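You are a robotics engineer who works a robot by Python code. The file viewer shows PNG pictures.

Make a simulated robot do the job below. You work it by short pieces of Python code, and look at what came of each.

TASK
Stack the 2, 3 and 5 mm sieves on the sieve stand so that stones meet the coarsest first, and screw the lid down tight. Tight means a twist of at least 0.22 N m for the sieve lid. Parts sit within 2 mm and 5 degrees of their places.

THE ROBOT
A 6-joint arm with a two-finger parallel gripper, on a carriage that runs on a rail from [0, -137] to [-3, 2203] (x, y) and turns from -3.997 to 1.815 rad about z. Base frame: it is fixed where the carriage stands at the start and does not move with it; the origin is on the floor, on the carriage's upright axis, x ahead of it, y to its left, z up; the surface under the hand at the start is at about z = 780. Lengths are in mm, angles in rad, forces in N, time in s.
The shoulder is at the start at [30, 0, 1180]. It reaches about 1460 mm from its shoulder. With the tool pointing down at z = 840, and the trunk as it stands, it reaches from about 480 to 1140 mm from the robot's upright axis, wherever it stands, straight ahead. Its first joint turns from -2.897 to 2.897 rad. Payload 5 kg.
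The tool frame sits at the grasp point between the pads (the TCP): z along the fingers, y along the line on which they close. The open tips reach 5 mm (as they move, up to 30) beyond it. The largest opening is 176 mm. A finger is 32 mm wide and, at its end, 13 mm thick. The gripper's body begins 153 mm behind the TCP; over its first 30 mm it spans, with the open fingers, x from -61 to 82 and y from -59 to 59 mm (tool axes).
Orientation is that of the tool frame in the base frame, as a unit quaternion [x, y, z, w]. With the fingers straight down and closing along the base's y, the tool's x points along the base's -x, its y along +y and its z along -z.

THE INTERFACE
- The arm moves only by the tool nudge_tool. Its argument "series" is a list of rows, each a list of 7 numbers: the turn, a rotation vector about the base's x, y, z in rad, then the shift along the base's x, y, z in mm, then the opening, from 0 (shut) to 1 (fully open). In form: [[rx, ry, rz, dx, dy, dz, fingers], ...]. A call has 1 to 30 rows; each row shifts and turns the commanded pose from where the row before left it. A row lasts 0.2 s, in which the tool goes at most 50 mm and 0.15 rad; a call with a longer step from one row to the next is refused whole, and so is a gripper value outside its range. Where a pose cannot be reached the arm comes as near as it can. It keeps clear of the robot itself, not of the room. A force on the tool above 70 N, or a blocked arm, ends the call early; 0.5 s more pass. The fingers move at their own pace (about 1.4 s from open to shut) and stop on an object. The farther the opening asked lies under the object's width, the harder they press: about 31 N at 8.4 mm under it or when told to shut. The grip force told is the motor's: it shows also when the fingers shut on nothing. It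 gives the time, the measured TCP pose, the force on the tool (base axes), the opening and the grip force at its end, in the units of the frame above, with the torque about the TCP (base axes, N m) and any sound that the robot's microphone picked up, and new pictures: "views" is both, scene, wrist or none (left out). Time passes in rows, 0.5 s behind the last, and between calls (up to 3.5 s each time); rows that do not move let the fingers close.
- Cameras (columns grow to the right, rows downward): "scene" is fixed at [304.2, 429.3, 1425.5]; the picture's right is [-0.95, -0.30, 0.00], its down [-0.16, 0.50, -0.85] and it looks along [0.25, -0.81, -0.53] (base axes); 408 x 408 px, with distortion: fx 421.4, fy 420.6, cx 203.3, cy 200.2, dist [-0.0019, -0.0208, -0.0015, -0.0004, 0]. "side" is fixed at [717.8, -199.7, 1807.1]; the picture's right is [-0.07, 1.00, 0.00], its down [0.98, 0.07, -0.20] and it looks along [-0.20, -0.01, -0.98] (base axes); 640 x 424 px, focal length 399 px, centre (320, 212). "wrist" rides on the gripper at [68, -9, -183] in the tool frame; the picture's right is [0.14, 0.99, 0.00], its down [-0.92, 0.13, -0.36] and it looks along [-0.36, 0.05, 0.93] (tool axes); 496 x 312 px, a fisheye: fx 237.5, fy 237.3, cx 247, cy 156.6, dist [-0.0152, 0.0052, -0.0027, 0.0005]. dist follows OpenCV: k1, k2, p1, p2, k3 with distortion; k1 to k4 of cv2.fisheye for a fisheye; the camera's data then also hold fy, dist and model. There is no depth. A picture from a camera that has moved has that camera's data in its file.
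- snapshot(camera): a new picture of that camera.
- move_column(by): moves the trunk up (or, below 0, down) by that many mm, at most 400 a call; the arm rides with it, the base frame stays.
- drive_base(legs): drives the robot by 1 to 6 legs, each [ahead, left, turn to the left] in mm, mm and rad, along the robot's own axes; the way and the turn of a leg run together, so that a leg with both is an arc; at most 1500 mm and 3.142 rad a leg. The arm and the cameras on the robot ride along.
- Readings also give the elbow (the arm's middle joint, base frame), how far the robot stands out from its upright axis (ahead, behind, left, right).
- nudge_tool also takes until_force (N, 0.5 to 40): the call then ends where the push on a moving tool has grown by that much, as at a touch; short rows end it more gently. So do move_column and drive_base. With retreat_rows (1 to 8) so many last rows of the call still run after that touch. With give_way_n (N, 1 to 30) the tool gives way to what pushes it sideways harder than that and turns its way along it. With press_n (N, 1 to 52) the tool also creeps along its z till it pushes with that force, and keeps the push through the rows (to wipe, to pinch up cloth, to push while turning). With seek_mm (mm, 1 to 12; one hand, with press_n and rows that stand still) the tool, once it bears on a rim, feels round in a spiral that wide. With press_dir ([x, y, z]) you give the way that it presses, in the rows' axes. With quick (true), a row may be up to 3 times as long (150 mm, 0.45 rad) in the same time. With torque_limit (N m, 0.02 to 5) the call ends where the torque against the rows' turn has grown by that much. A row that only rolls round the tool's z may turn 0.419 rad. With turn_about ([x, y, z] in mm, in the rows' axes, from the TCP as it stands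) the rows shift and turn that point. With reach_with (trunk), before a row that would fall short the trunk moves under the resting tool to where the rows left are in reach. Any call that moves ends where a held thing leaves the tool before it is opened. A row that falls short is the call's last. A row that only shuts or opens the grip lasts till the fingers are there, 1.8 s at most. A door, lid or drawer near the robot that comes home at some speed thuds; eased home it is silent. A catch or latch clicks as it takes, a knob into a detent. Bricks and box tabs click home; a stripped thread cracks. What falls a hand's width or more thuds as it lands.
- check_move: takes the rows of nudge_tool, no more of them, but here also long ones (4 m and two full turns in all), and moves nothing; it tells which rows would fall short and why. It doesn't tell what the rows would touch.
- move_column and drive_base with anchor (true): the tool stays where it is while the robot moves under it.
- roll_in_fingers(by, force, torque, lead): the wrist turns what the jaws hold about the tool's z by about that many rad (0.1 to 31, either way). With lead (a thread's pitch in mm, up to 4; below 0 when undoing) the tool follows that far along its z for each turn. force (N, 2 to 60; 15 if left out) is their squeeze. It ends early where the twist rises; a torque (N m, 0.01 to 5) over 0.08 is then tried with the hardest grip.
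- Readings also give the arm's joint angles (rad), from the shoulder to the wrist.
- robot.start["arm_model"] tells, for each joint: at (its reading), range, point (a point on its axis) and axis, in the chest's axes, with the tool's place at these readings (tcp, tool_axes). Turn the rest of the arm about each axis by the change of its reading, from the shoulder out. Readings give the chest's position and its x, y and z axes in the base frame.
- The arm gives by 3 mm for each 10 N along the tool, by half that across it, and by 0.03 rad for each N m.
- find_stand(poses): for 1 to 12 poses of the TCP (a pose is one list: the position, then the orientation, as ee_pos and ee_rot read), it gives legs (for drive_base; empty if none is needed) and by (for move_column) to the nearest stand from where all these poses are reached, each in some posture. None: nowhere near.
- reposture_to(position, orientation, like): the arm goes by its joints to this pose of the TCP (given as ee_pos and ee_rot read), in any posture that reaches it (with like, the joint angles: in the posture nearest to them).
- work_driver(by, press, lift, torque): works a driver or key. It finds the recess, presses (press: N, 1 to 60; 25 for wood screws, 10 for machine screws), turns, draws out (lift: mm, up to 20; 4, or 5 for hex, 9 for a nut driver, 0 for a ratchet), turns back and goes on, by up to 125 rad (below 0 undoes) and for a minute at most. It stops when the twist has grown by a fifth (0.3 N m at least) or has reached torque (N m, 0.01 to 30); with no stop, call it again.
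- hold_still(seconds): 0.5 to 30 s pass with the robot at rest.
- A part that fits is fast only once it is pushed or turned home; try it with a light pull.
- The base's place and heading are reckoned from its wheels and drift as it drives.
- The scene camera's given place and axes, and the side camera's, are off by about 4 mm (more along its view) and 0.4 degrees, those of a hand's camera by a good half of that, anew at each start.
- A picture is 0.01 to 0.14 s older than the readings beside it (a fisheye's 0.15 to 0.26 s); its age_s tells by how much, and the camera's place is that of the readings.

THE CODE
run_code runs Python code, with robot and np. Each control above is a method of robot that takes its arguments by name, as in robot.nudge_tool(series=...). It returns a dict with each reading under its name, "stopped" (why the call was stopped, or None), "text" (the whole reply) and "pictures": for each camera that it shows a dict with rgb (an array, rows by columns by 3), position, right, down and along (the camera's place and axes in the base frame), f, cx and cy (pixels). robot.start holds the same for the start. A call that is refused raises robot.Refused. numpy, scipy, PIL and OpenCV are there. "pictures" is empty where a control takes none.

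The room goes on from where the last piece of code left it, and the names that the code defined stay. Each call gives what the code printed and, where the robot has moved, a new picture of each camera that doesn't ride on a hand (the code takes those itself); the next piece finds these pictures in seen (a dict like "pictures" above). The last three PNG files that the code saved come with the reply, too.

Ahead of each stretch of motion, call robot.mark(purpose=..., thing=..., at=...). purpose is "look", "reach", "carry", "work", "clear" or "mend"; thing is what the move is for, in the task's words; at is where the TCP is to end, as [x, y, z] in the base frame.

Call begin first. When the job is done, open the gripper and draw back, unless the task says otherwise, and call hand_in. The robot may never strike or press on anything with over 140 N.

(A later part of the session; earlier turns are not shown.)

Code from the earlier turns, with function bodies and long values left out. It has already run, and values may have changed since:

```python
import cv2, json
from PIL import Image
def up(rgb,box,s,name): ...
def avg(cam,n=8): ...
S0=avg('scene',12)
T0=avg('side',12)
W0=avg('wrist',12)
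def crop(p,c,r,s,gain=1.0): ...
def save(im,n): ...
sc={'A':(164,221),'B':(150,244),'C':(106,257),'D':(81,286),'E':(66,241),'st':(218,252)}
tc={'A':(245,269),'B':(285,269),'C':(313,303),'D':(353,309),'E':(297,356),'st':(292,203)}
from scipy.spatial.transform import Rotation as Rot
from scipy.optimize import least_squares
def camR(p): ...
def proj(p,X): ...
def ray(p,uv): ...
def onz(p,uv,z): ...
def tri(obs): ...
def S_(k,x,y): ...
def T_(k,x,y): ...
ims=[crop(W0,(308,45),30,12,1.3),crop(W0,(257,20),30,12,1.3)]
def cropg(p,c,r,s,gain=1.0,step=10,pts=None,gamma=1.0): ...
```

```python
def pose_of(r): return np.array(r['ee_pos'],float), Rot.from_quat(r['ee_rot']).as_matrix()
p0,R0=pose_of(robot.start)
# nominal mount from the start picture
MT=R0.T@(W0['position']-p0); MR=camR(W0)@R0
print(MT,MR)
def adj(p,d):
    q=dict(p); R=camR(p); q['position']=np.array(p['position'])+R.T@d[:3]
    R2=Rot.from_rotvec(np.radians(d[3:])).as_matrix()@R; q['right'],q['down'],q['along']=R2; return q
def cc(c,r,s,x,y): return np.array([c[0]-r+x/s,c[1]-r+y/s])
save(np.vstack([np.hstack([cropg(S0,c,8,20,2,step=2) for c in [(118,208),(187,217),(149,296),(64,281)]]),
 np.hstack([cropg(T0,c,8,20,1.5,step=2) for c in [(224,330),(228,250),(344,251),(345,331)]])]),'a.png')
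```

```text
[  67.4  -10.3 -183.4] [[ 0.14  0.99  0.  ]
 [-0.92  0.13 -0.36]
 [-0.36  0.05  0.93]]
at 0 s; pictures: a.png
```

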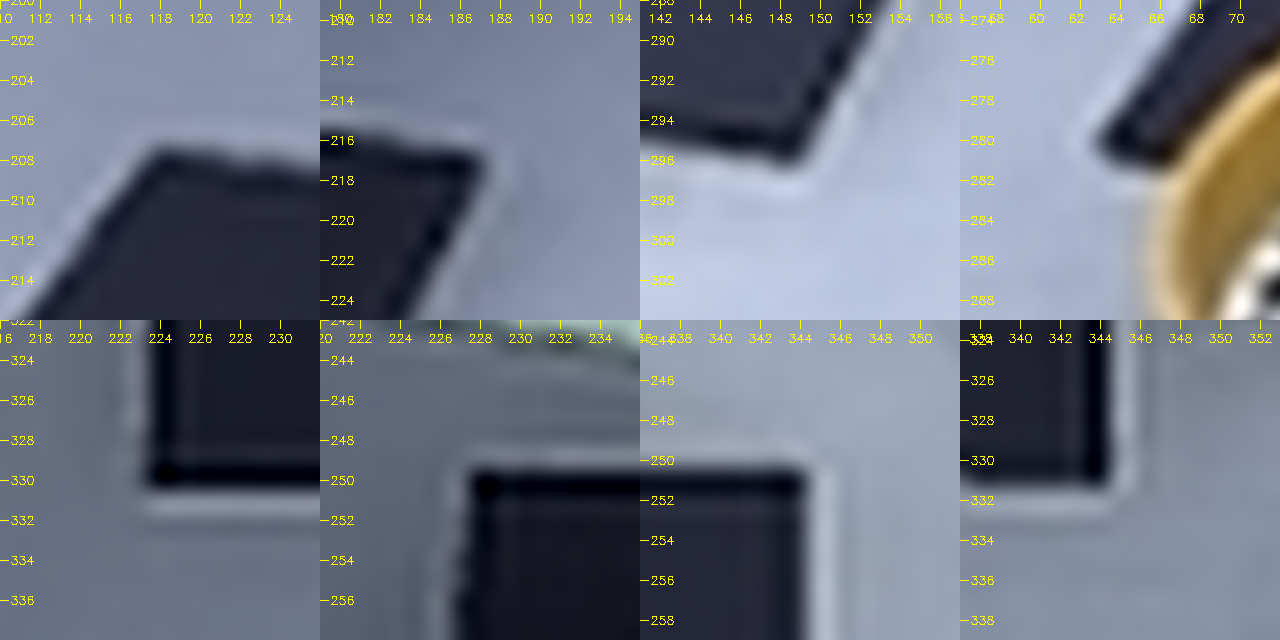

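```python
views={'S0':('scene',S0),'T0':('side',T0),'W0':('wrist',W0)}
tp={'S0':(p0,R0),'T0':(p0,R0),'W0':(p0,R0)}
obs=[]  # (point, view, uv, sigma)
def O(n,sig=0.35,**k):
    for v,uv in k.items(): obs.append((n,v,np.array(uv,float),sig))
O('hB',S0=S_('B',690,259),T0=T_('B',672,227),W0=(292.5,118.6))
O('hC',S0=S_('C',1140,261),T0=T_('C',1111,224),W0=(316.5,155.1))
O('hD',S0=S_('D',237,714),T0=T_('D',204,663))
O('hE',S0=S_('E',683,721),T0=T_('E',670,657),W0=(293.5,198.6))
O('hA',T0=T_('A',231,223),W0=(247.5,114.6))
O('rA',S0=S_('A',217,192),T0=T_('A',216,221),W0=(247.7,116))
O('rB',S0=S_('B',685,192),T0=T_('B',665,222),W0=(293.9,119.8))
O('rC',S0=S_('C',1133,193),T0=T_('C',1113,228),W0=(318.3,157.6))
O('rD',S0=S_('D',218,657),T0=T_('D',224,668))
O('rE',S0=S_('E',668,657),T0=T_('E',667,675),W0=(294.6,201.6))
sa=lambda x,y:cc((218,252),30,12,x,y); ta=lambda x,y:cc((292,203),25,14,x,y); wa=lambda x,y:cc((308,45),30,12,x,y)
O('s1',S0=sa(601,371),T0=ta(165,153),W0=wa(173,105))
O('s2',S0=sa(502,639),T0=ta(596,181),W0=wa(592,198))
O('s3',S0=sa(85,552),T0=ta(557,595),W0=wa(535,612))
O('s4',S0=sa(210,297),T0=ta(128,562),W0=wa(103,529))
O('foot',S0=sa(349,441),T0=ta(354,367),W0=wa(355,354))
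O('top',0.5,S0=sa(355,112),T0=ta(321,263),W0=wa(497,307))
O('pan',S0=sa(353,374),T0=ta(350,344),W0=wa(382,347))
sb=lambda x,y:cc((247,237),30,12,x-720,y); tb=lambda x,y:cc((252,186),25,14,x-700,y); wb=lambda x,y:cc((257,20),30,12,x-720,y)
O('lid',S0=sb(1079,365),T0=tb(1040,346),W0=wb(1084,320))
O('knob',S0=sb(1081,286),T0=tb(1025,323),W0=wb(1087,299))
O('m1',0.5,S0=(117.6,207.3),T0=(223.2,330.5),W0=(222.7,174.2))
O('m2',0.5,S0=(187.7,216.7),T0=(227.4,249.4),W0=(226.2,90.8))
O('m3',0.5,S0=(149.1,295.5),T0=(344.5,250.4),W0=(355.2,104.2))
O('m4',0.5,S0=(62.6,280),T0=(344.6,331.4))
tobs=[] # tool-frame points: (set, sx, sy, view, uv)
tobs+=[('o',1,-1,'W0',(145,124.3)),('o',-1,-1,'W0',(145.4,158.3)),('o',1,1,'W0',(348.3,151)),('o',-1,1,'W0',(338.8,182.3)),
       ('o',-1,-1,'S0',(177.3,89)),('o',1,-1,'S0',(189.8,89.8))]
tsets={'o':(88,0.5,3,3)}
def BA(extra=None,verbose=True):
    names=sorted({o[0] for o in obs}); tn=sorted(tsets); wv=[v for v in views if views[v][0]=='wrist']
    X0=[]
    for n in names:
        oo=[(views[v][1],uv) for m,v,uv,s in obs if m==n]; X0.append(tri(oo)[0])
    x0=np.r_[np.zeros(18),np.ravel(X0),np.ravel([[16,tsets[t][0],tsets[t][2]] for t in tn]),np.zeros(6*len(wv))]
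    def unpack(x):
        d={'scene':x[:6],'side':x[6:12],'wrist':x[12:18]}; a=18+3*len(names); b=a+3*len(tn)
        return d,dict(zip(names,x[18:a].reshape(-1,3))),dict(zip(tn,x[a:b].reshape(-1,3))),dict(zip(wv,x[b:].reshape(-1,6)))
    def f(x):
        d,X,Tt,dv=unpack(x); cams={v:adj(p,d[k]) for v,(k,p) in views.items()}; r=[]
        c2={v:(adj(cams[v],dv[v]) if v in dv else cams[v]) for v in cams}
        for n,v,uv,s in obs: r+=list((proj(c2[v],X[n])[0]-uv)/s)
        for t,sx,sy,v,uv in tobs:
            P_=tp[v][0]+tp[v][1]@(Tt[t]*[sx,sy,1]); r+=list((proj(cams[v],P_)[0]-uv)/0.5)
        for t in tn: r+=[(Tt[t][0]-16)/1,(Tt[t][1]-tsets[t][0])/tsets[t][1],(Tt[t][2]-tsets[t][2])/tsets[t][3]]
        for k in('scene','side'): r+=list(d[k]/[3,3,5,.3,.3,.3])
        r+=list(d['wrist']/[1.8,1.8,3,.2,.2,.2])
        for v in wv: r+=list(dv[v]/[.3,.3,.3,.04,.04,.04])
        for a,b in [('m1','m2'),('m1','m3'),('m1','m4'),('s1','s2'),('s1','s3'),('s1','s4'),('hA','hB'),('hB','hC'),('rA','rB'),('rB','rC')]: r.append((X[a][2]-X[b][2])/0.2)
        for a,b in [('hA','rA'),('hB','rB'),('hC','rC'),('hE','rE'),('top','foot'),('pan','foot'),('lid','knob')]: r+=list((X[a][:2]-X[b][:2])/0.1)
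        if extra: r+=extra(X,Tt)
        return np.array(r)
    s=least_squares(f,x0); d,X,Tt,dv=unpack(s.x); sd=np.sqrt(np.diag(np.linalg.inv(s.jac.T@s.jac))); e=unpack(sd)
    if verbose:
        print('cost',2*s.cost,len(s.fun)-len(x0))
        for k in d: print(k,d[k],e[0][k])
        for k in X: print(k,X[k],e[1][k])
        for k in Tt: print(k,Tt[k],e[2][k])
        for k in dv: print(k,dv[k])
    return d,X,Tt
D,X,Tt=BA()
```

```text
cost 26.180987905483626 97
scene [-1.37  0.71  2.59  0.21  0.11 -0.12] [2.23 2.5  3.66 0.15 0.13 0.14]
side [ 0.08 -0.02  1.02 -0.05  0.07  0.27] [2.55 2.54 2.96 0.15 0.15 0.13]
wrist [ 1.22 -1.27 -0.33 -0.05 -0.1  -0.15] [0.71 0.83 1.73 0.15 0.17 0.1 ]
foot [ 500.33 -287.43  799.79] [1.08 1.   2.98]
hA [ 673.99 -391.23  792.68] [1.07 1.03 3.03]
hB [ 667.45 -291.86  792.68] [1.08 1.04 3.02]
hC [ 745.15 -216.55  792.68] [1.28 1.19 3.02]
hD [ 750.76 -119.22  790.39] [1.52 1.59 3.15]
hE [ 870.99 -244.83  787.72] [1.65 1.22 3.28]
knob [ 456.74 -400.8   808.32] [1.19 1.04 3.05]
lid [ 456.72 -400.8   788.8 ] [1.19 1.04 3.14]
m1 [ 826.84 -430.61  787.29] [1.65 1.4  3.09]
m2 [ 627.76 -444.34  787.3 ] [1.21 1.34 3.09]
m3 [ 607.99 -145.69  787.29] [1.3  1.51 3.09]
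m4 [ 807.05 -132.69  787.29] [1.79 1.66 3.09]
pan [ 500.32 -287.43  816.46] [1.08 1.   2.9 ]
rA [ 673.99 -391.23  809.05] [1.07 1.03 2.95]
rB [ 667.45 -291.86  809.06] [1.08 1.04 2.94]
rC [ 745.14 -216.55  809.07] [1.28 1.18 2.94]
rD [ 750.64 -117.07  805.97] [1.5  1.58 3.07]
rE [ 870.99 -244.83  803.7 ] [1.65 1.22 3.21]
s1 [ 461.03 -326.42  795.95] [1.24 1.1  2.89]
s2 [ 460.29 -247.03  795.93] [1.27 1.19 2.89]
s3 [ 539.76 -246.77  795.96] [1.15 1.17 2.89]
s4 [ 540.24 -326.67  795.94] [1.12 1.07 2.89]
top [ 500.32 -287.42  878.69] [1.08 1.   2.76]
o [15.59 88.33  0.57] [0.23 0.42 1.89]
W0 [-0.01  0.02 -0.06  0.   -0.   -0.  ]
at 0 s; pictures: none, as the robot has not moved
```

```python
Tc=adj(T0,D['side']); Sc=adj(S0,D['scene'])
print('board',onz(Tc,[(360,337),(356,420)],782)); print('gift',onz(Tc,[(376,317),(385,270)],795)); print('table edge',onz(Tc,[(201,154),(168,415)],782))
print('diam',[np.linalg.norm(np.diff(onz(Tc,[T_('E',492,675),T_('E',842,675)],803.7),axis=0)),np.linalg.norm(np.diff(onz(adj(W0,D['wrist']),[(233.3,116),(262,116)],809),axis=0))])
RD=R0.copy()
def orient(yaw=0,tilt=(0,0,0)): return Rot.from_rotvec(tilt).as_matrix()@Rot.from_rotvec([0,0,yaw]).as_matrix()@RD
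cmd={'p':p0.copy(),'R':R0.copy(),'g':1.0}; last=robot.start
from scipy.interpolate import BSpline
def plan(pts,R1=None,g=None,vmax=45,nmin=3,gspan=(0,0.8),rspan=(0,1),rv=None,blend=25):
    """rows along a polyline with rounded corners, eased in and out"""
    Q=[cmd['p']]+[np.array(q,float) for q in pts]; path=[Q[0]]
    for i in range(1,len(Q)-1):
        a,b,c=Q[i-1],Q[i],Q[i+1]; la,lc=np.linalg.norm(b-a),np.linalg.norm(c-b)
        s=b+(a-b)/la*min(blend,la*.5); e=b+(c-b)/lc*min(blend,lc*.5)
        for t in np.linspace(0,1,12): path.append((1-t)**2*s+2*t*(1-t)*b+t*t*e)
    path=np.array(path+[Q[-1]]); L=np.r_[0,np.cumsum(np.linalg.norm(np.diff(path,axis=0),axis=1)+1e-9)]
    if rv is None: rv=np.zeros(3) if R1 is None else Rot.from_matrix(R1@cmd['R'].T).as_rotvec()
    rv=np.array(rv,float); g1=cmd['g'] if g is None else g/176
    for n in range(nmin,31):
        t=(np.arange(n)+.5)/n; v=np.sin(np.clip(np.minimum(t,1-t)/0.3,0,1)*np.pi/2); s=np.r_[0,np.cumsum(v)]/v.sum()
        PP=np.stack([np.interp(s*L[-1],L,path[:,k]) for k in range(3)],1); sr=np.clip((s-rspan[0])/(rspan[1]-rspan[0]),0,1)
        if np.linalg.norm(np.diff(PP,axis=0),axis=1).max()<=vmax and np.diff(sr).max()*np.linalg.norm(rv)<=0.148: break
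    else: raise ValueError('too long')
    sg=np.clip((s-gspan[0])/(gspan[1]-gspan[0]),0,1)
    return [list(map(float,[*(rv*(sr[i+1]-sr[i])),*(PP[i+1]-PP[i]),cmd['g']+(g1-cmd['g'])*sg[i+1]])) for i in range(n)]
def show(r):
    p,R=pose_of(r); print('t',r['clock'],'pos',p,'cmd',cmd['p'],'rot(deg)',np.degrees(Rot.from_matrix(R@RD.T).as_rotvec()),'F',r['force'],'M',r['moment'],'open',r['opening'],r['grasp_force'],'stop',r['stopped'],'J',r['joint angles'])
    ex=[l for l in r['text'].split('\n') if l.split(':')[0] not in robot.start]; 
    if ex: print('   ',ex)
def run(rows,**k):
    global last
    r=robot.nudge_tool(series=rows,**k); last=r
    for w in rows:
        cmd['R']=Rot.from_rotvec(w[:3]).as_matrix()@cmd['R']; cmd['p']=cmd['p']+np.array(w[3:6]); cmd['g']=w[6]
    if r['stopped']: cmd['p'],cmd['R']=pose_of(r)
    show(r); return r
def still(n=1,g=None): return [[0,0,0,0,0,0,cmd['g'] if g is None else g/176]]*n
def grab(name,n=6,cam='wrist'):
    p=avg(cam,n); views[name]=(cam,p); tp[name]=pose_of(last)
    if cam=='wrist': print('mount',tp[name][1].T@(p['position']-tp[name][0]),np.degrees(Rot.from_matrix(camR(p)@tp[name][1]@MR.T).as_rotvec()))
    return p
rows=plan([(871,-245,905),(871,-245,860)],g=84,blend=60)
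print(len(rows),robot.check_move(series=rows)['text'])
```

```text
board [[ 818.13  -93.8   782.  ]
 [1007.34  -93.12  782.  ]]
gift [[766.9  -58.5  795.  ]
 [650.95 -41.2  795.  ]]
table edge [[ 376.48 -547.06  782.  ]
 [1029.24 -539.17  782.  ]]
diam [np.float64(59.73940773880183), np.float64(60.64944576198765)]
11 every row is in reach
at 0 s; pictures: scene, side
```

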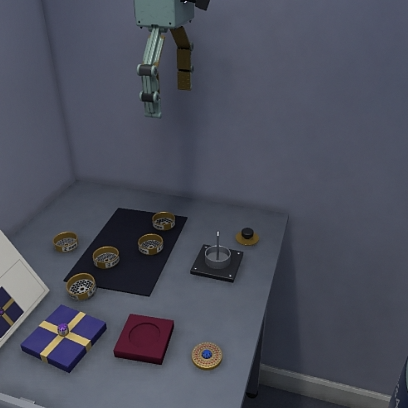

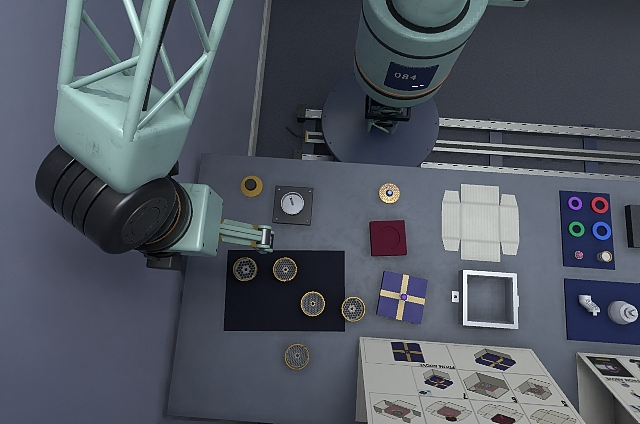

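```python
robot.mark(purpose='reach',thing='2 mm sieve',at=[871,-245,815])
r=run(rows)
W1=grab('W1'); S1=grab('S1',cam='scene')
up(np.clip(W1['f32']*1.5,0,255).astype(np.uint8),(0,0,496,312),3,'a.png')
save(cropg(S1,(62,215),50,9,1.7),'b.png')
```

```text
t 2.8 pos [ 869.1 -244.9  859.6] cmd [ 871. -245.  860.] rot(deg) [0.11 0.23 0.11] F [-0.3, -0.6, -0.8] M [-0.01, -0.08, -0.01] open 83.7 0.0 stop None J [0.284, 0.929, 0.0, 1.538, 0.002, 0.677, -0.29]
    ["joints allow a turn about the tool's z of: [3.316, -2.618]"]
mount [  65.96   -9.1  -183.96] [0.04 0.03 0.11]
at 3 s; pictures: scene, side, a.png, b.png
```

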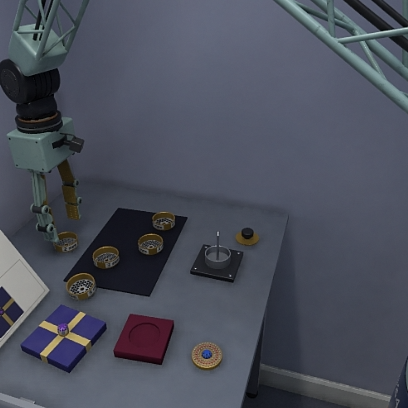

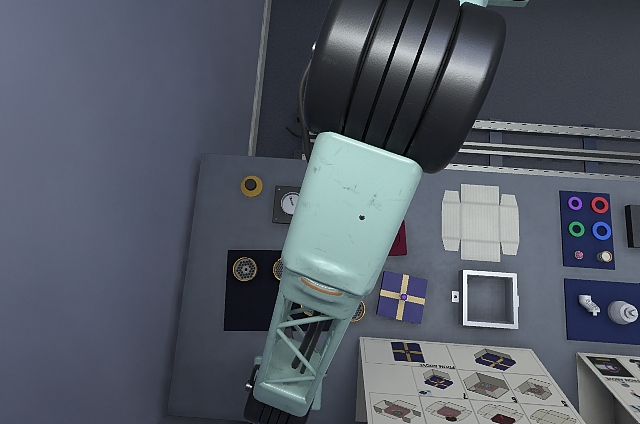

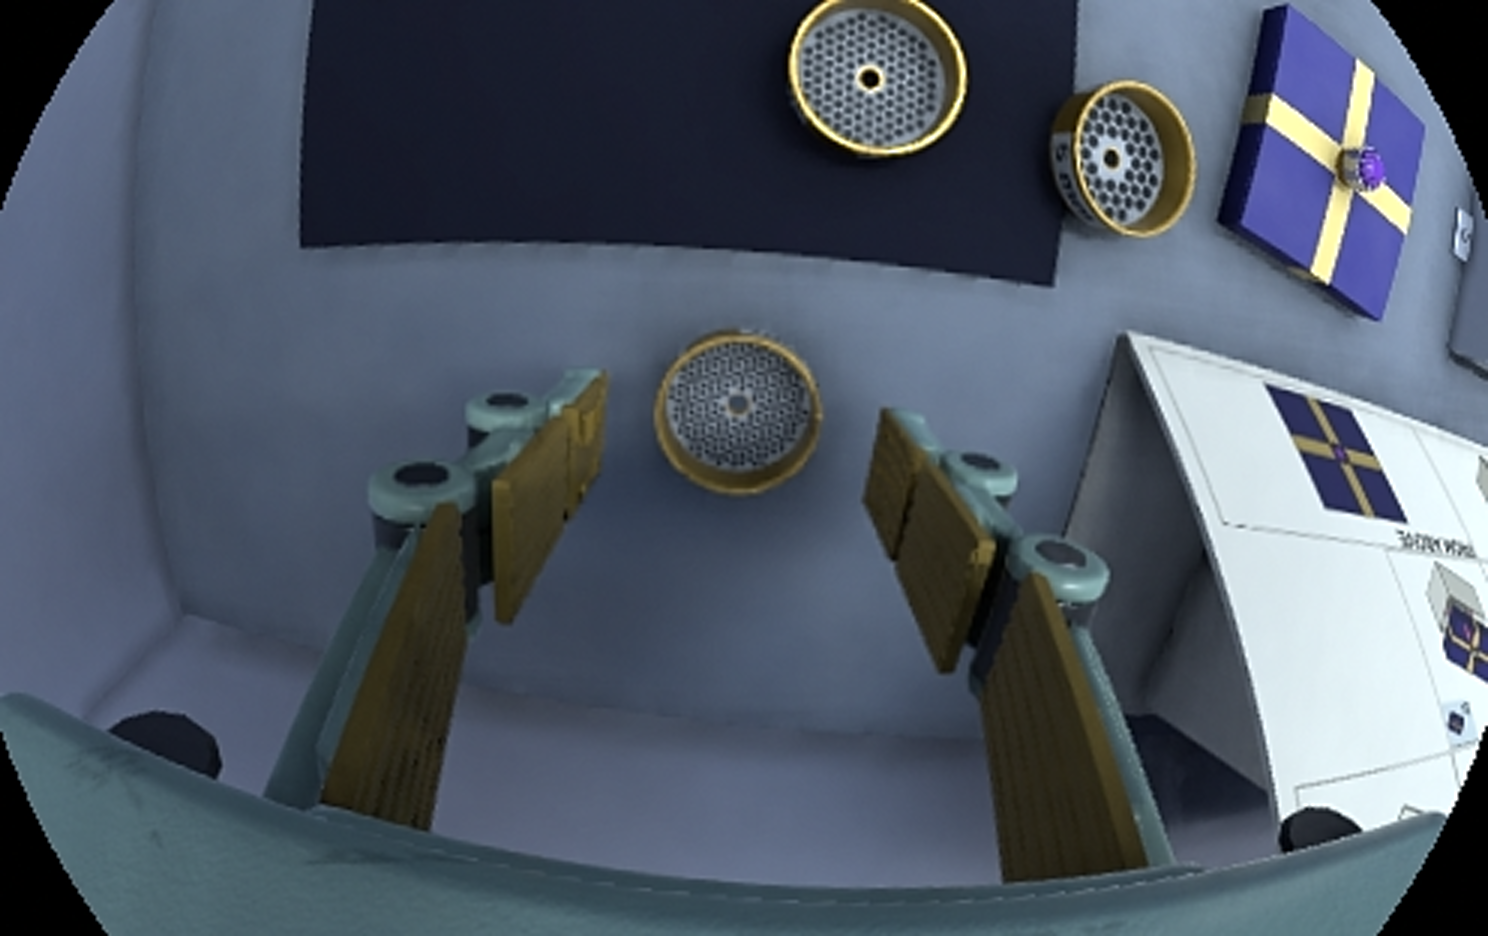

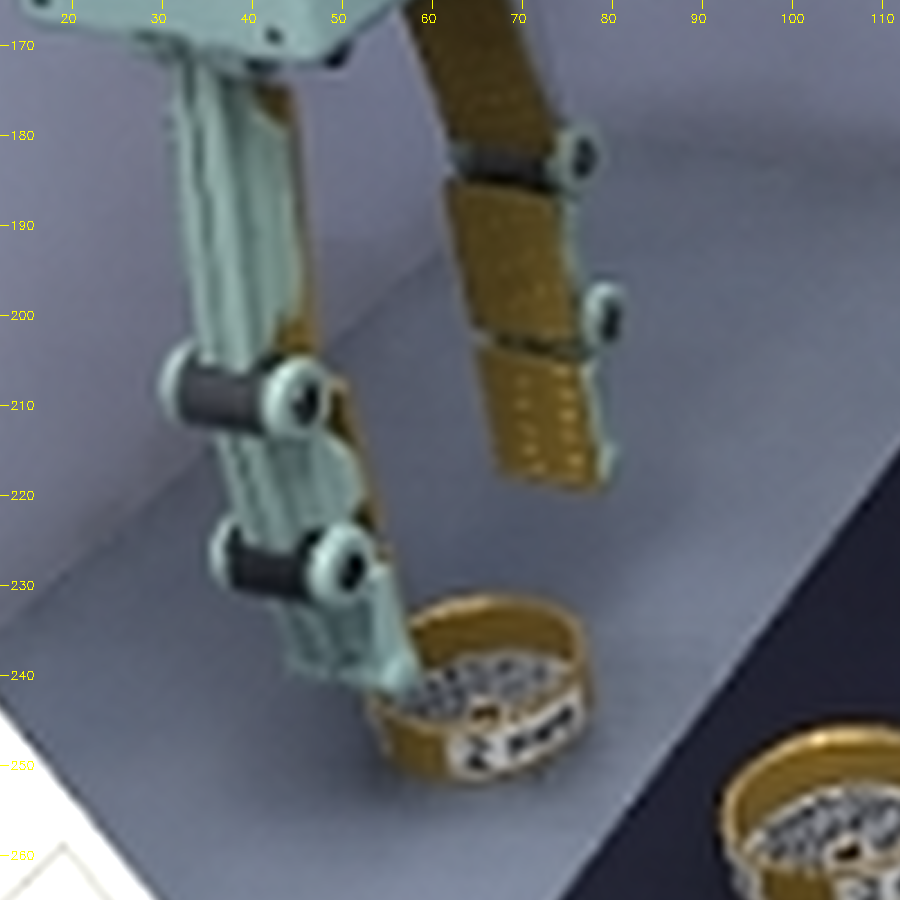

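```python
print({a:b for a,b in W1.items() if a not in('rgb','f32')})
save(cropg(W1,(247,150),62,11,1.8),'a.png')
save(np.hstack([cropg(W1,(292,26),35,10,1.5),cropg(W1,(372,63),35,10,1.5)]),'b.png')
save(cropg(W1,(102,80),10,20,1.8,step=2),'c.png')
```

```text
{'position': array([ 803.9, -254.5, 1043.8]), 'right': array([-0.14,  0.99,  0.  ]), 'down': array([0.92, 0.13, 0.36]), 'along': array([ 0.36,  0.05, -0.93]), 'f': 237.5, 'cx': 247.0, 'cy': 156.6, 'fy': 237.3, 'dist': array([-0.02,  0.01, -0.  ,  0.  ]), 'model': 'fisheye', 'age_s': 0.152}
at 3 s; pictures: a.png, b.png, c.png
```

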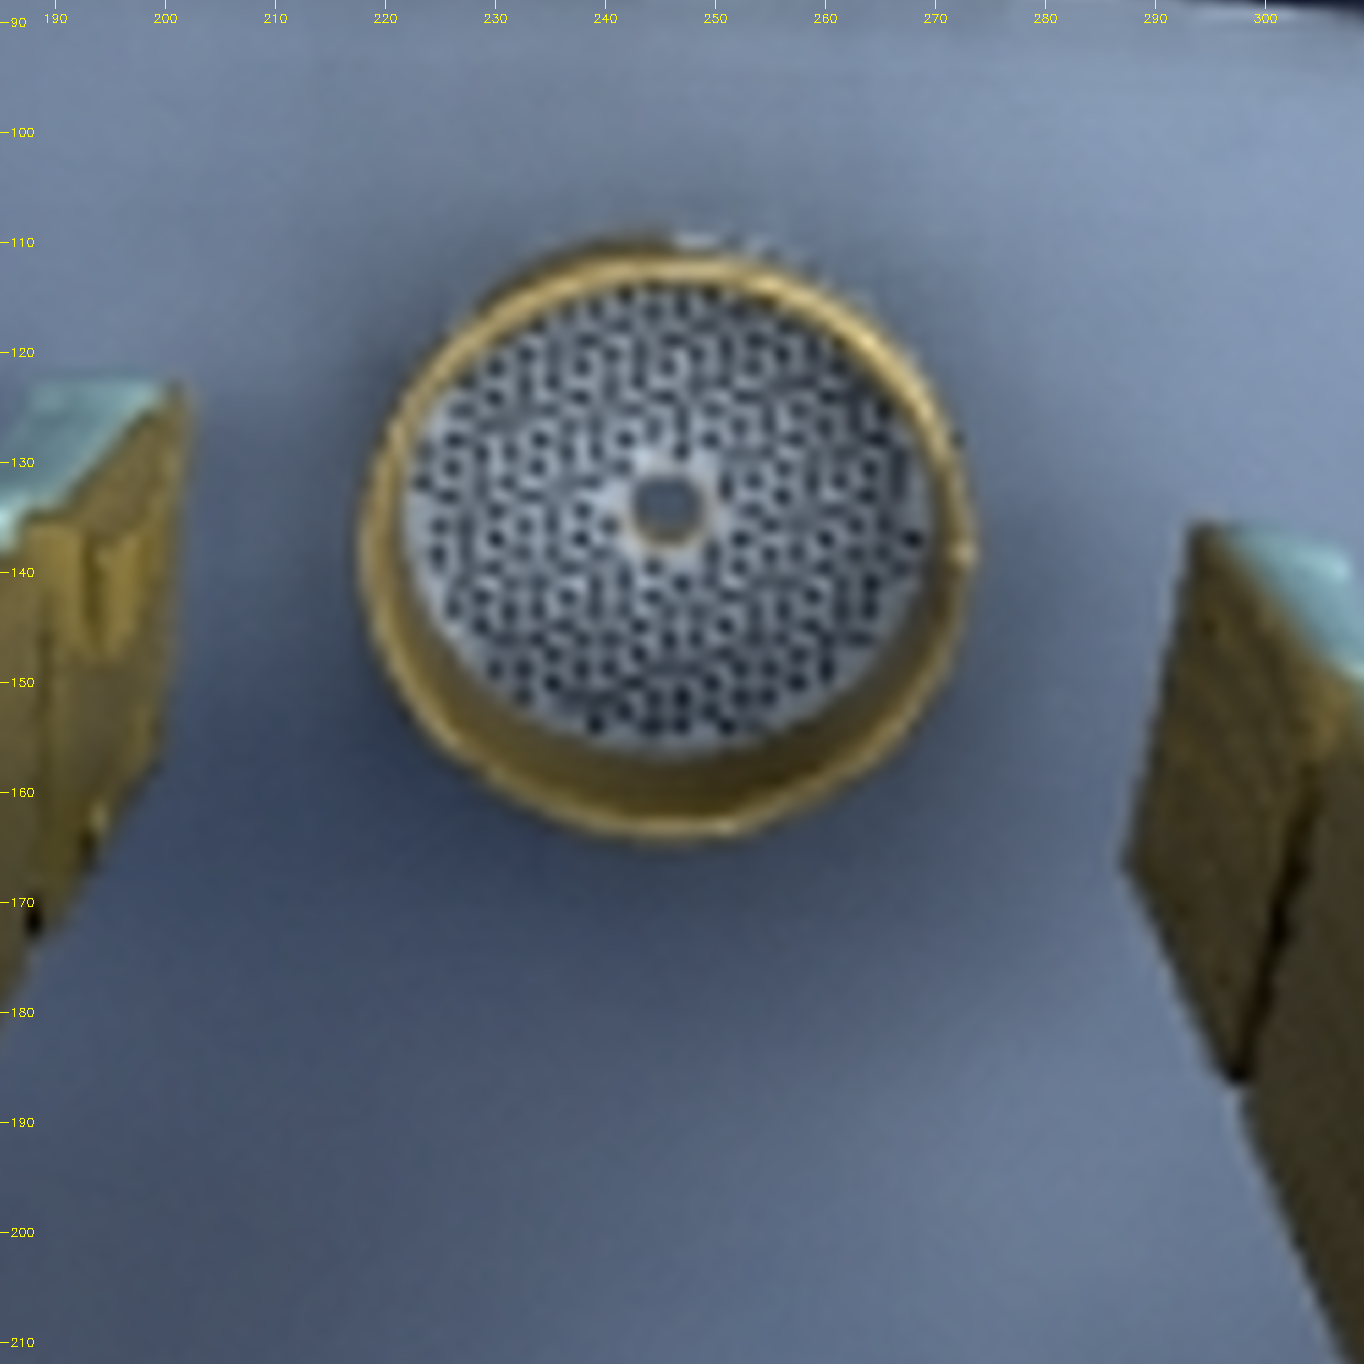

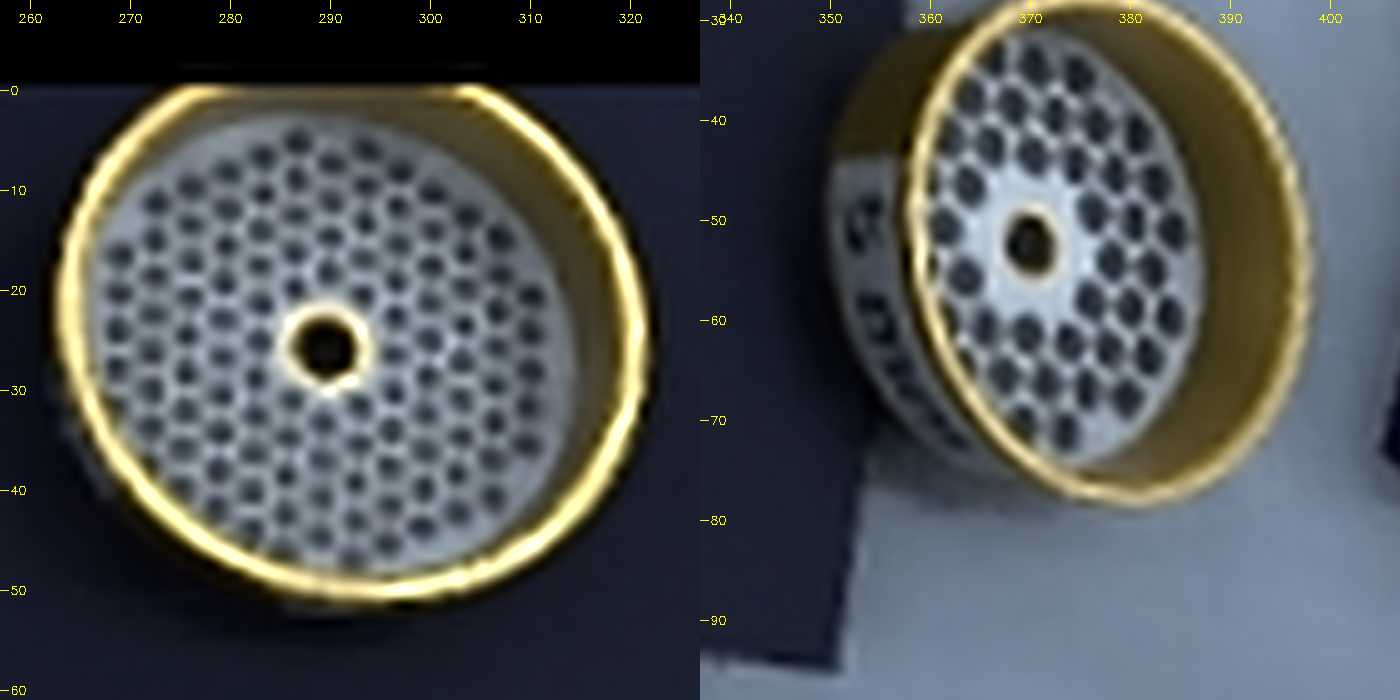

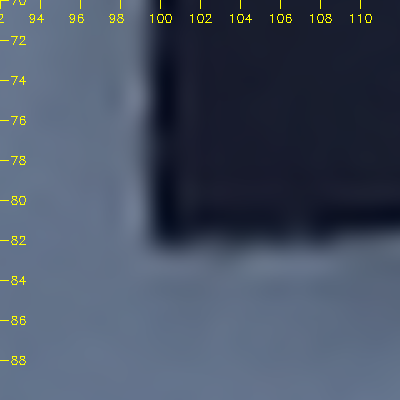

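```python
MT=np.array([68,-9,-183.]); 
def toolof(p):
    R=camR(p).T@MR; return np.array(p['position'])-R@MT,R
tp['W0']=toolof(W0); tp['W1']=toolof(W1); tp['S1']=((tp['W1'][0]+pose_of(last)[0])/2,tp['W1'][1]); print(tp['W0'][0],tp['W1'][0])
O('hE',0.25,W1=cc((247,150),62,11,667,508)); O('rE',0.3,W1=cc((247,150),62,11,667.5,548))
O('hC',0.25,W1=cc((292,26),35,10,326,348)); O('hD',0.25,W1=cc((372,63),35,10,330,244)); O('rD',0.5,W1=cc((372,63),35,10,409,248))
O('m1',0.5,W1=(99.4,82.5)); O('m4',0.5,W1=cc((372,63),35,10,143,675))
c1=lambda x,y:cc((247,150),62,11,x,y)
tobs+=[('84',1,-1,'W1',c1(192,381)),('84',-1,-1,'W1',c1(163,760)),('84',1,1,'W1',c1(1190,519)),('84',-1,1,'W1',c1(1120,864)),('84',-1,-1,'S1',(67.5,217.8)),('84',1,-1,'S1',(78.8,219.8))]
tsets['84']=(41.9,0.5,22,6)
import inspect
src='''
def BA(extra=None,verbose=True,only=None):
    names=sorted({o[0] for o in obs}); tn=sorted(tsets); wv=[v for v in views if views[v][0]=='wrist']
    X0=[]
    for n in names:
        oo=[(views[v][1],uv) for m,v,uv,s in obs if m==n]; X0.append(tri(oo)[0])
    x0=np.r_[np.zeros(18),np.ravel(X0),np.ravel([[16,tsets[t][0],tsets[t][2]] for t in tn]),np.zeros(6*len(wv))]
    def unpack(x):
        d={'scene':x[:6],'side':x[6:12],'wrist':x[12:18]}; a=18+3*len(names); b=a+3*len(tn)
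        return d,dict(zip(names,x[18:a].reshape(-1,3))),dict(zip(tn,x[a:b].reshape(-1,3))),dict(zip(wv,x[b:].reshape(-1,6)))
    byv={}
    for n,v,uv,s in obs: byv.setdefault(v,[]).append((n,uv,s))
    def f(x):
        d,X,Tt,dv=unpack(x); cams={v:adj(p,d[k]) for v,(k,p) in views.items()}; r=[]
        c2={v:(adj(cams[v],dv[v]) if v in dv else cams[v]) for v in cams}
        for v,L in byv.items(): r+=list(((proj(c2[v],[X[l[0]] for l in L])-np.array([l[1] for l in L]))/np.array([l[2] for l in L])[:,None]).ravel())
        for t,sx,sy,v,uv in tobs:
            P_=tp[v][0]+tp[v][1]@(Tt[t]*[sx,sy,1]); r+=list((proj(cams[v],P_)[0]-uv)/0.5)
        for t in tn: r+=[(Tt[t][0]-15.7)/.5,(Tt[t][1]-tsets[t][0])/tsets[t][1],(Tt[t][2]-tsets[t][2])/tsets[t][3]]
        for k in('scene','side'): r+=list(d[k]/[3,3,5,.3,.3,.3])
        r+=list(d['wrist']/[1.8,1.8,3,.2,.2,.2])
        for v in wv: r+=list(dv[v]/[.5,.5,.5,.07,.07,.07])
        for a,b in [('m1','m2'),('m1','m3'),('m1','m4'),('s1','s2'),('s1','s3'),('s1','s4'),('hA','hB'),('hB','hC'),('rA','rB'),('rB','rC')]: r.append((X[a][2]-X[b][2])/0.2)
        for a,b in [('hA','rA'),('hB','rB'),('hC','rC'),('hE','rE'),('top','foot'),('pan','foot'),('lid','knob')]: r+=list((X[a][:2]-X[b][:2])/0.1)
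        if extra: r+=extra(X,Tt)
        return np.array(r)
    s=least_squares(f,x0); d,X,Tt,dv=unpack(s.x); sd=np.sqrt(np.diag(np.linalg.inv(s.jac.T@s.jac))); e=unpack(sd)
    if verbose:
        print('cost',2*s.cost,len(s.fun)-len(x0))
        for k in d: print(k,d[k],e[0][k])
        for k in X:
            if only is None or k in only: print(k,X[k],e[1][k])
        for k in Tt: print(k,Tt[k],e[2][k])
        for k in dv: print(k,dv[k])
    return d,X,Tt,dv
'''
exec(src)
D,X,Tt,DV=BA()
```

```text
[ 644.6 -399.4 1119.7] [ 871.29 -245.09  860.6 ]
cost 39.465047185570896 123
scene [-1.77  1.13  0.78  0.22  0.15 -0.31] [2.14 2.39 2.09 0.14 0.12 0.11]
side [-0.    0.33 -1.31  0.04  0.07  0.2 ] [2.54 2.53 2.33 0.14 0.15 0.11]
wrist [ 0.01 -1.25 -0.27  0.05 -0.1  -0.2 ] [0.53 0.75 1.64 0.13 0.12 0.09]
foot [ 501.76 -287.6   798.13] [0.8  0.8  2.14]
hA [ 675.93 -391.91  791.48] [0.74 0.76 2.04]
hB [ 669.5  -292.21  791.49] [0.7  0.71 2.03]
hC [ 747.74 -216.78  791.49] [0.67 0.59 2.03]
hD [ 753.29 -118.89  789.92] [0.75 0.79 2.02]
hE [ 873.67 -245.28  787.51] [0.71 0.56 2.31]
knob [ 457.94 -401.3   806.47] [0.9  0.93 2.23]
lid [ 457.93 -401.3   786.84] [0.9  0.93 2.27]
m1 [ 829.25 -431.78  786.82] [0.84 1.04 2.06]
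m2 [ 629.46 -444.89  786.81] [0.99 1.09 2.07]
m3 [ 609.98 -145.43  786.8 ] [0.98 1.05 2.06]
m4 [ 809.22 -131.91  786.84] [0.82 0.87 2.06]
pan [ 501.76 -287.6   814.86] [0.8 0.8 2.1]
rA [ 675.93 -391.9   807.95] [0.74 0.76 2.03]
rB [ 669.5  -292.21  807.96] [0.7  0.71 2.03]
rC [ 747.73 -216.78  807.97] [0.67 0.59 2.03]
rD [ 753.43 -116.94  805.16] [0.79 0.82 2.02]
rE [ 873.66 -245.28  802.85] [0.71 0.56 2.26]
s1 [ 462.36 -326.63  794.29] [0.95 0.96 1.98]
s2 [ 461.71 -246.98  794.27] [0.95 0.96 1.99]
s3 [ 541.45 -246.83  794.32] [0.87 0.89 1.99]
s4 [ 541.83 -327.01  794.29] [0.86 0.89 1.99]
top [ 501.75 -287.58  877.34] [0.8  0.8  2.16]
84 [16.19 41.75 23.97] [0.22 0.28 1.93]
o [15.6  88.3   0.82] [0.21 0.38 1.75]
W0 [ 0.02  0.27 -0.15  0.04 -0.01 -0.02]
W1 [-0.12 -0.31 -0.02 -0.03  0.    0.01]
at 3 s; pictures: none, as the robot has not moved
```

```python
robot.mark(purpose='reach',thing='2 mm sieve',at=[873.5,-245.3,816])
rows=plan([(873.5,-245.3,840),(873.5,-245.3,816)],g=70,vmax=14)
r=run(rows+still(1,52)+still(1,52))
W2=grab('W2'); S2=grab('S2',cam='scene'); print(toolof(W2)[0])
save(cropg(W2,(247,150),62,10,1.8),'a.png')
save(cropg(S2,(66,230),35,12,1.7),'b.png')
```

```text
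t 4.8 pos [ 871.5 -245.6  816.5] cmd [ 873.5 -245.3  816. ] rot(deg) [-0.34  0.23  0.11] F [0.6, -0.2, 0.0] M [0.04, 0.01, 0.0] open 57.5 17.7 stop None J [0.281, 0.981, 0.0, 1.532, -0.009, 0.628, -0.278]
    ['mean force: [0.0, 0.52, 0.11]', "joints allow a turn about the tool's z of: [3.316, -2.618]"]
mount [  66.25   -8.96 -182.59] [ 0.11 -0.25  0.02]
[ 873.5  -244.68  816.21]
at 5 s; pictures: scene, side, a.png, b.png
```

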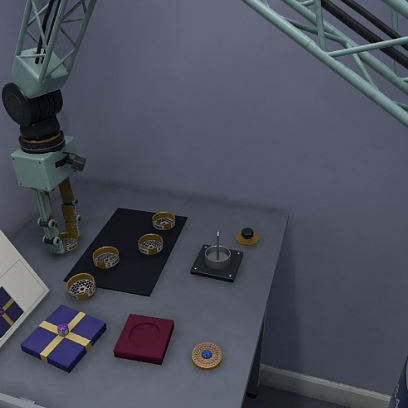

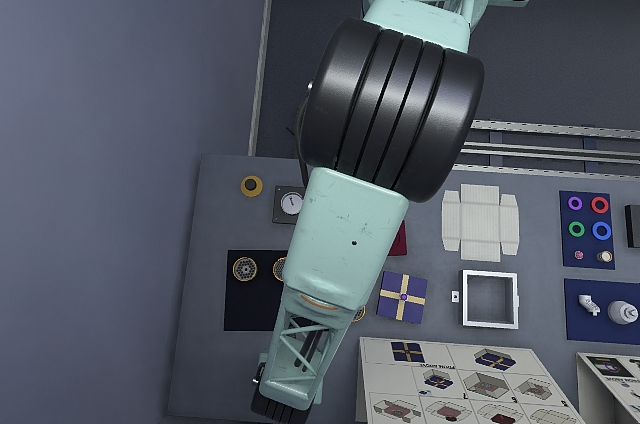

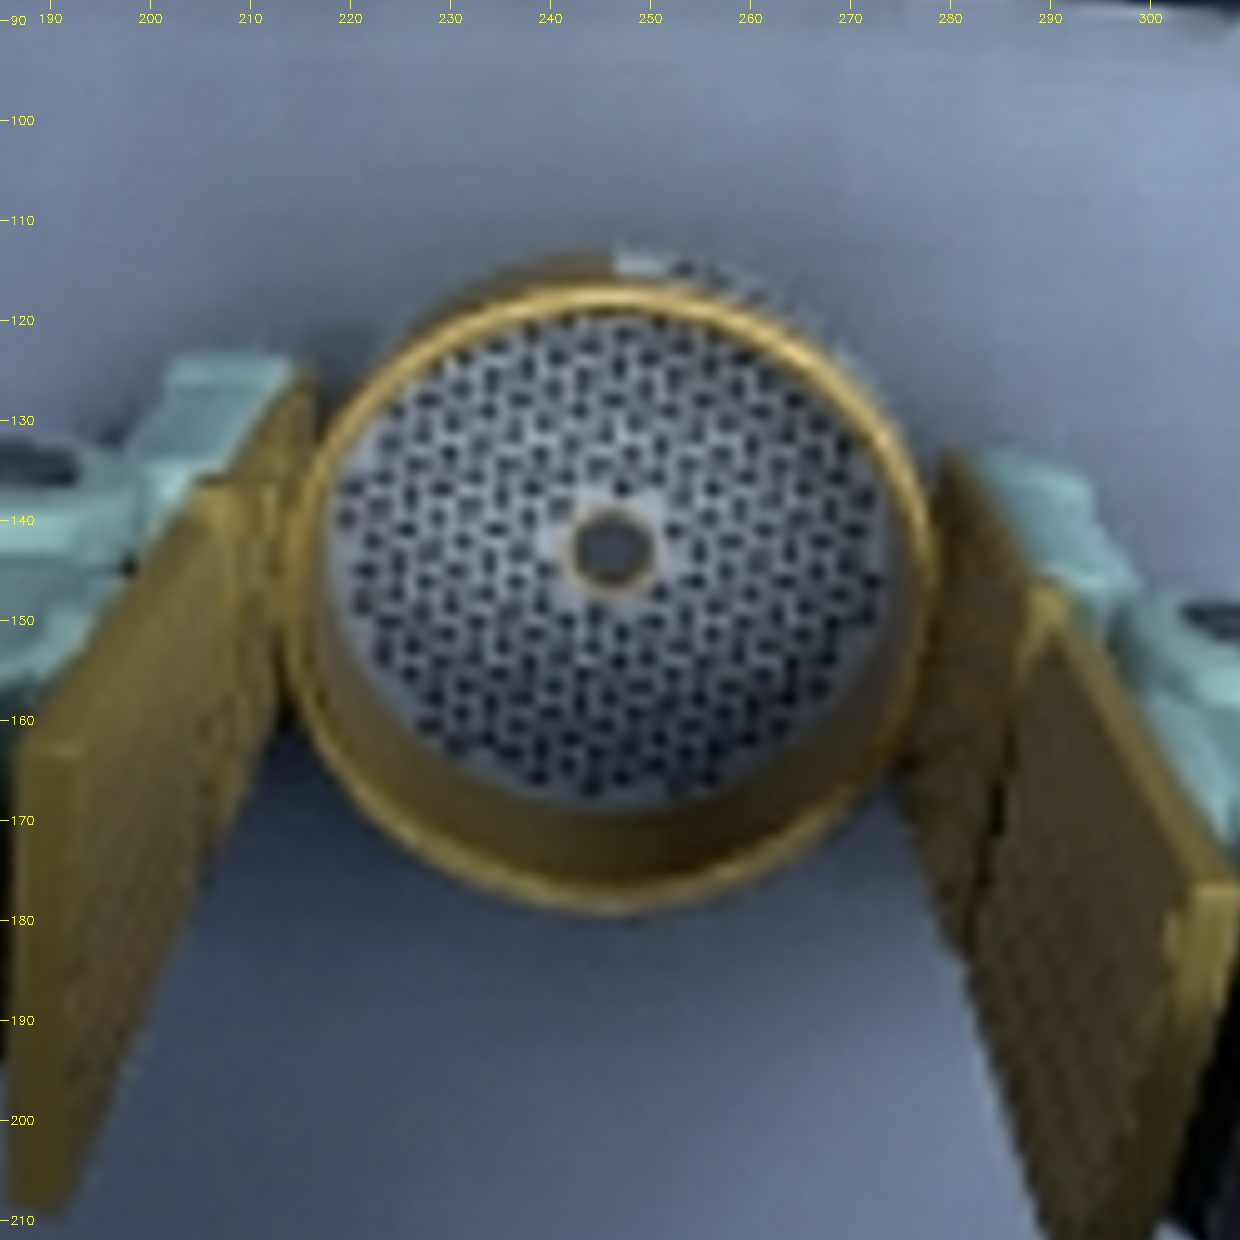

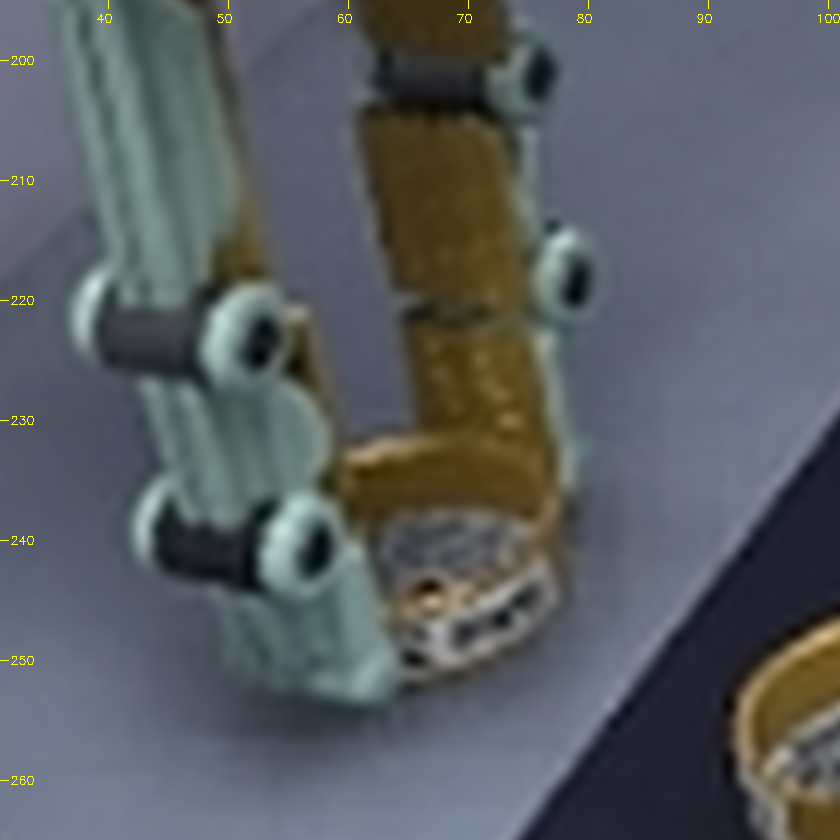

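```python
robot.mark(purpose='carry',thing='2 mm sieve',at=[502,-287.6,846])
rows=plan([(873.5,-245.3,890),(680,-267.3,928),(545,-282.7,926)],g=50,blend=50)
print(robot.check_move(series=rows+[[0,0,0,-43,-5,0,rows[-1][6]],[0,0,0,0,0,-85,rows[-1][6]]])['text'])
r=run(rows)
W3=grab('W3'); S3=grab('S3',cam='scene'); print(toolof(W3)[0])
save(cropg(W3,(250,105),80,8,1.4),'a.png')
save(cropg(S3,(205,235),45,10,1.7),'b.png')
save(cropg(W3,(165,35),35,14,1.4),'c.png')
```

```text
every row is in reach
t 7.7 pos [ 545.3 -283.1  926. ] cmd [ 545.  -282.7  926. ] rot(deg) [ 0.23 -0.11 -0.11] F [0.2, -0.4, -0.2] M [0.04, 0.01, -0.01] open 57.5 24.1 stop None J [0.504, 0.593, 0.0, 2.238, 0.012, 0.309, -0.511]
    ["joints allow a turn about the tool's z of: [3.491, -2.443]"]
mount [  66.52   -7.7  -183.07] [ 0.    0.14 -0.13]
[ 546.86 -282.26  926.08]
at 8 s; pictures: scene, side, a.png, b.png, c.png
```

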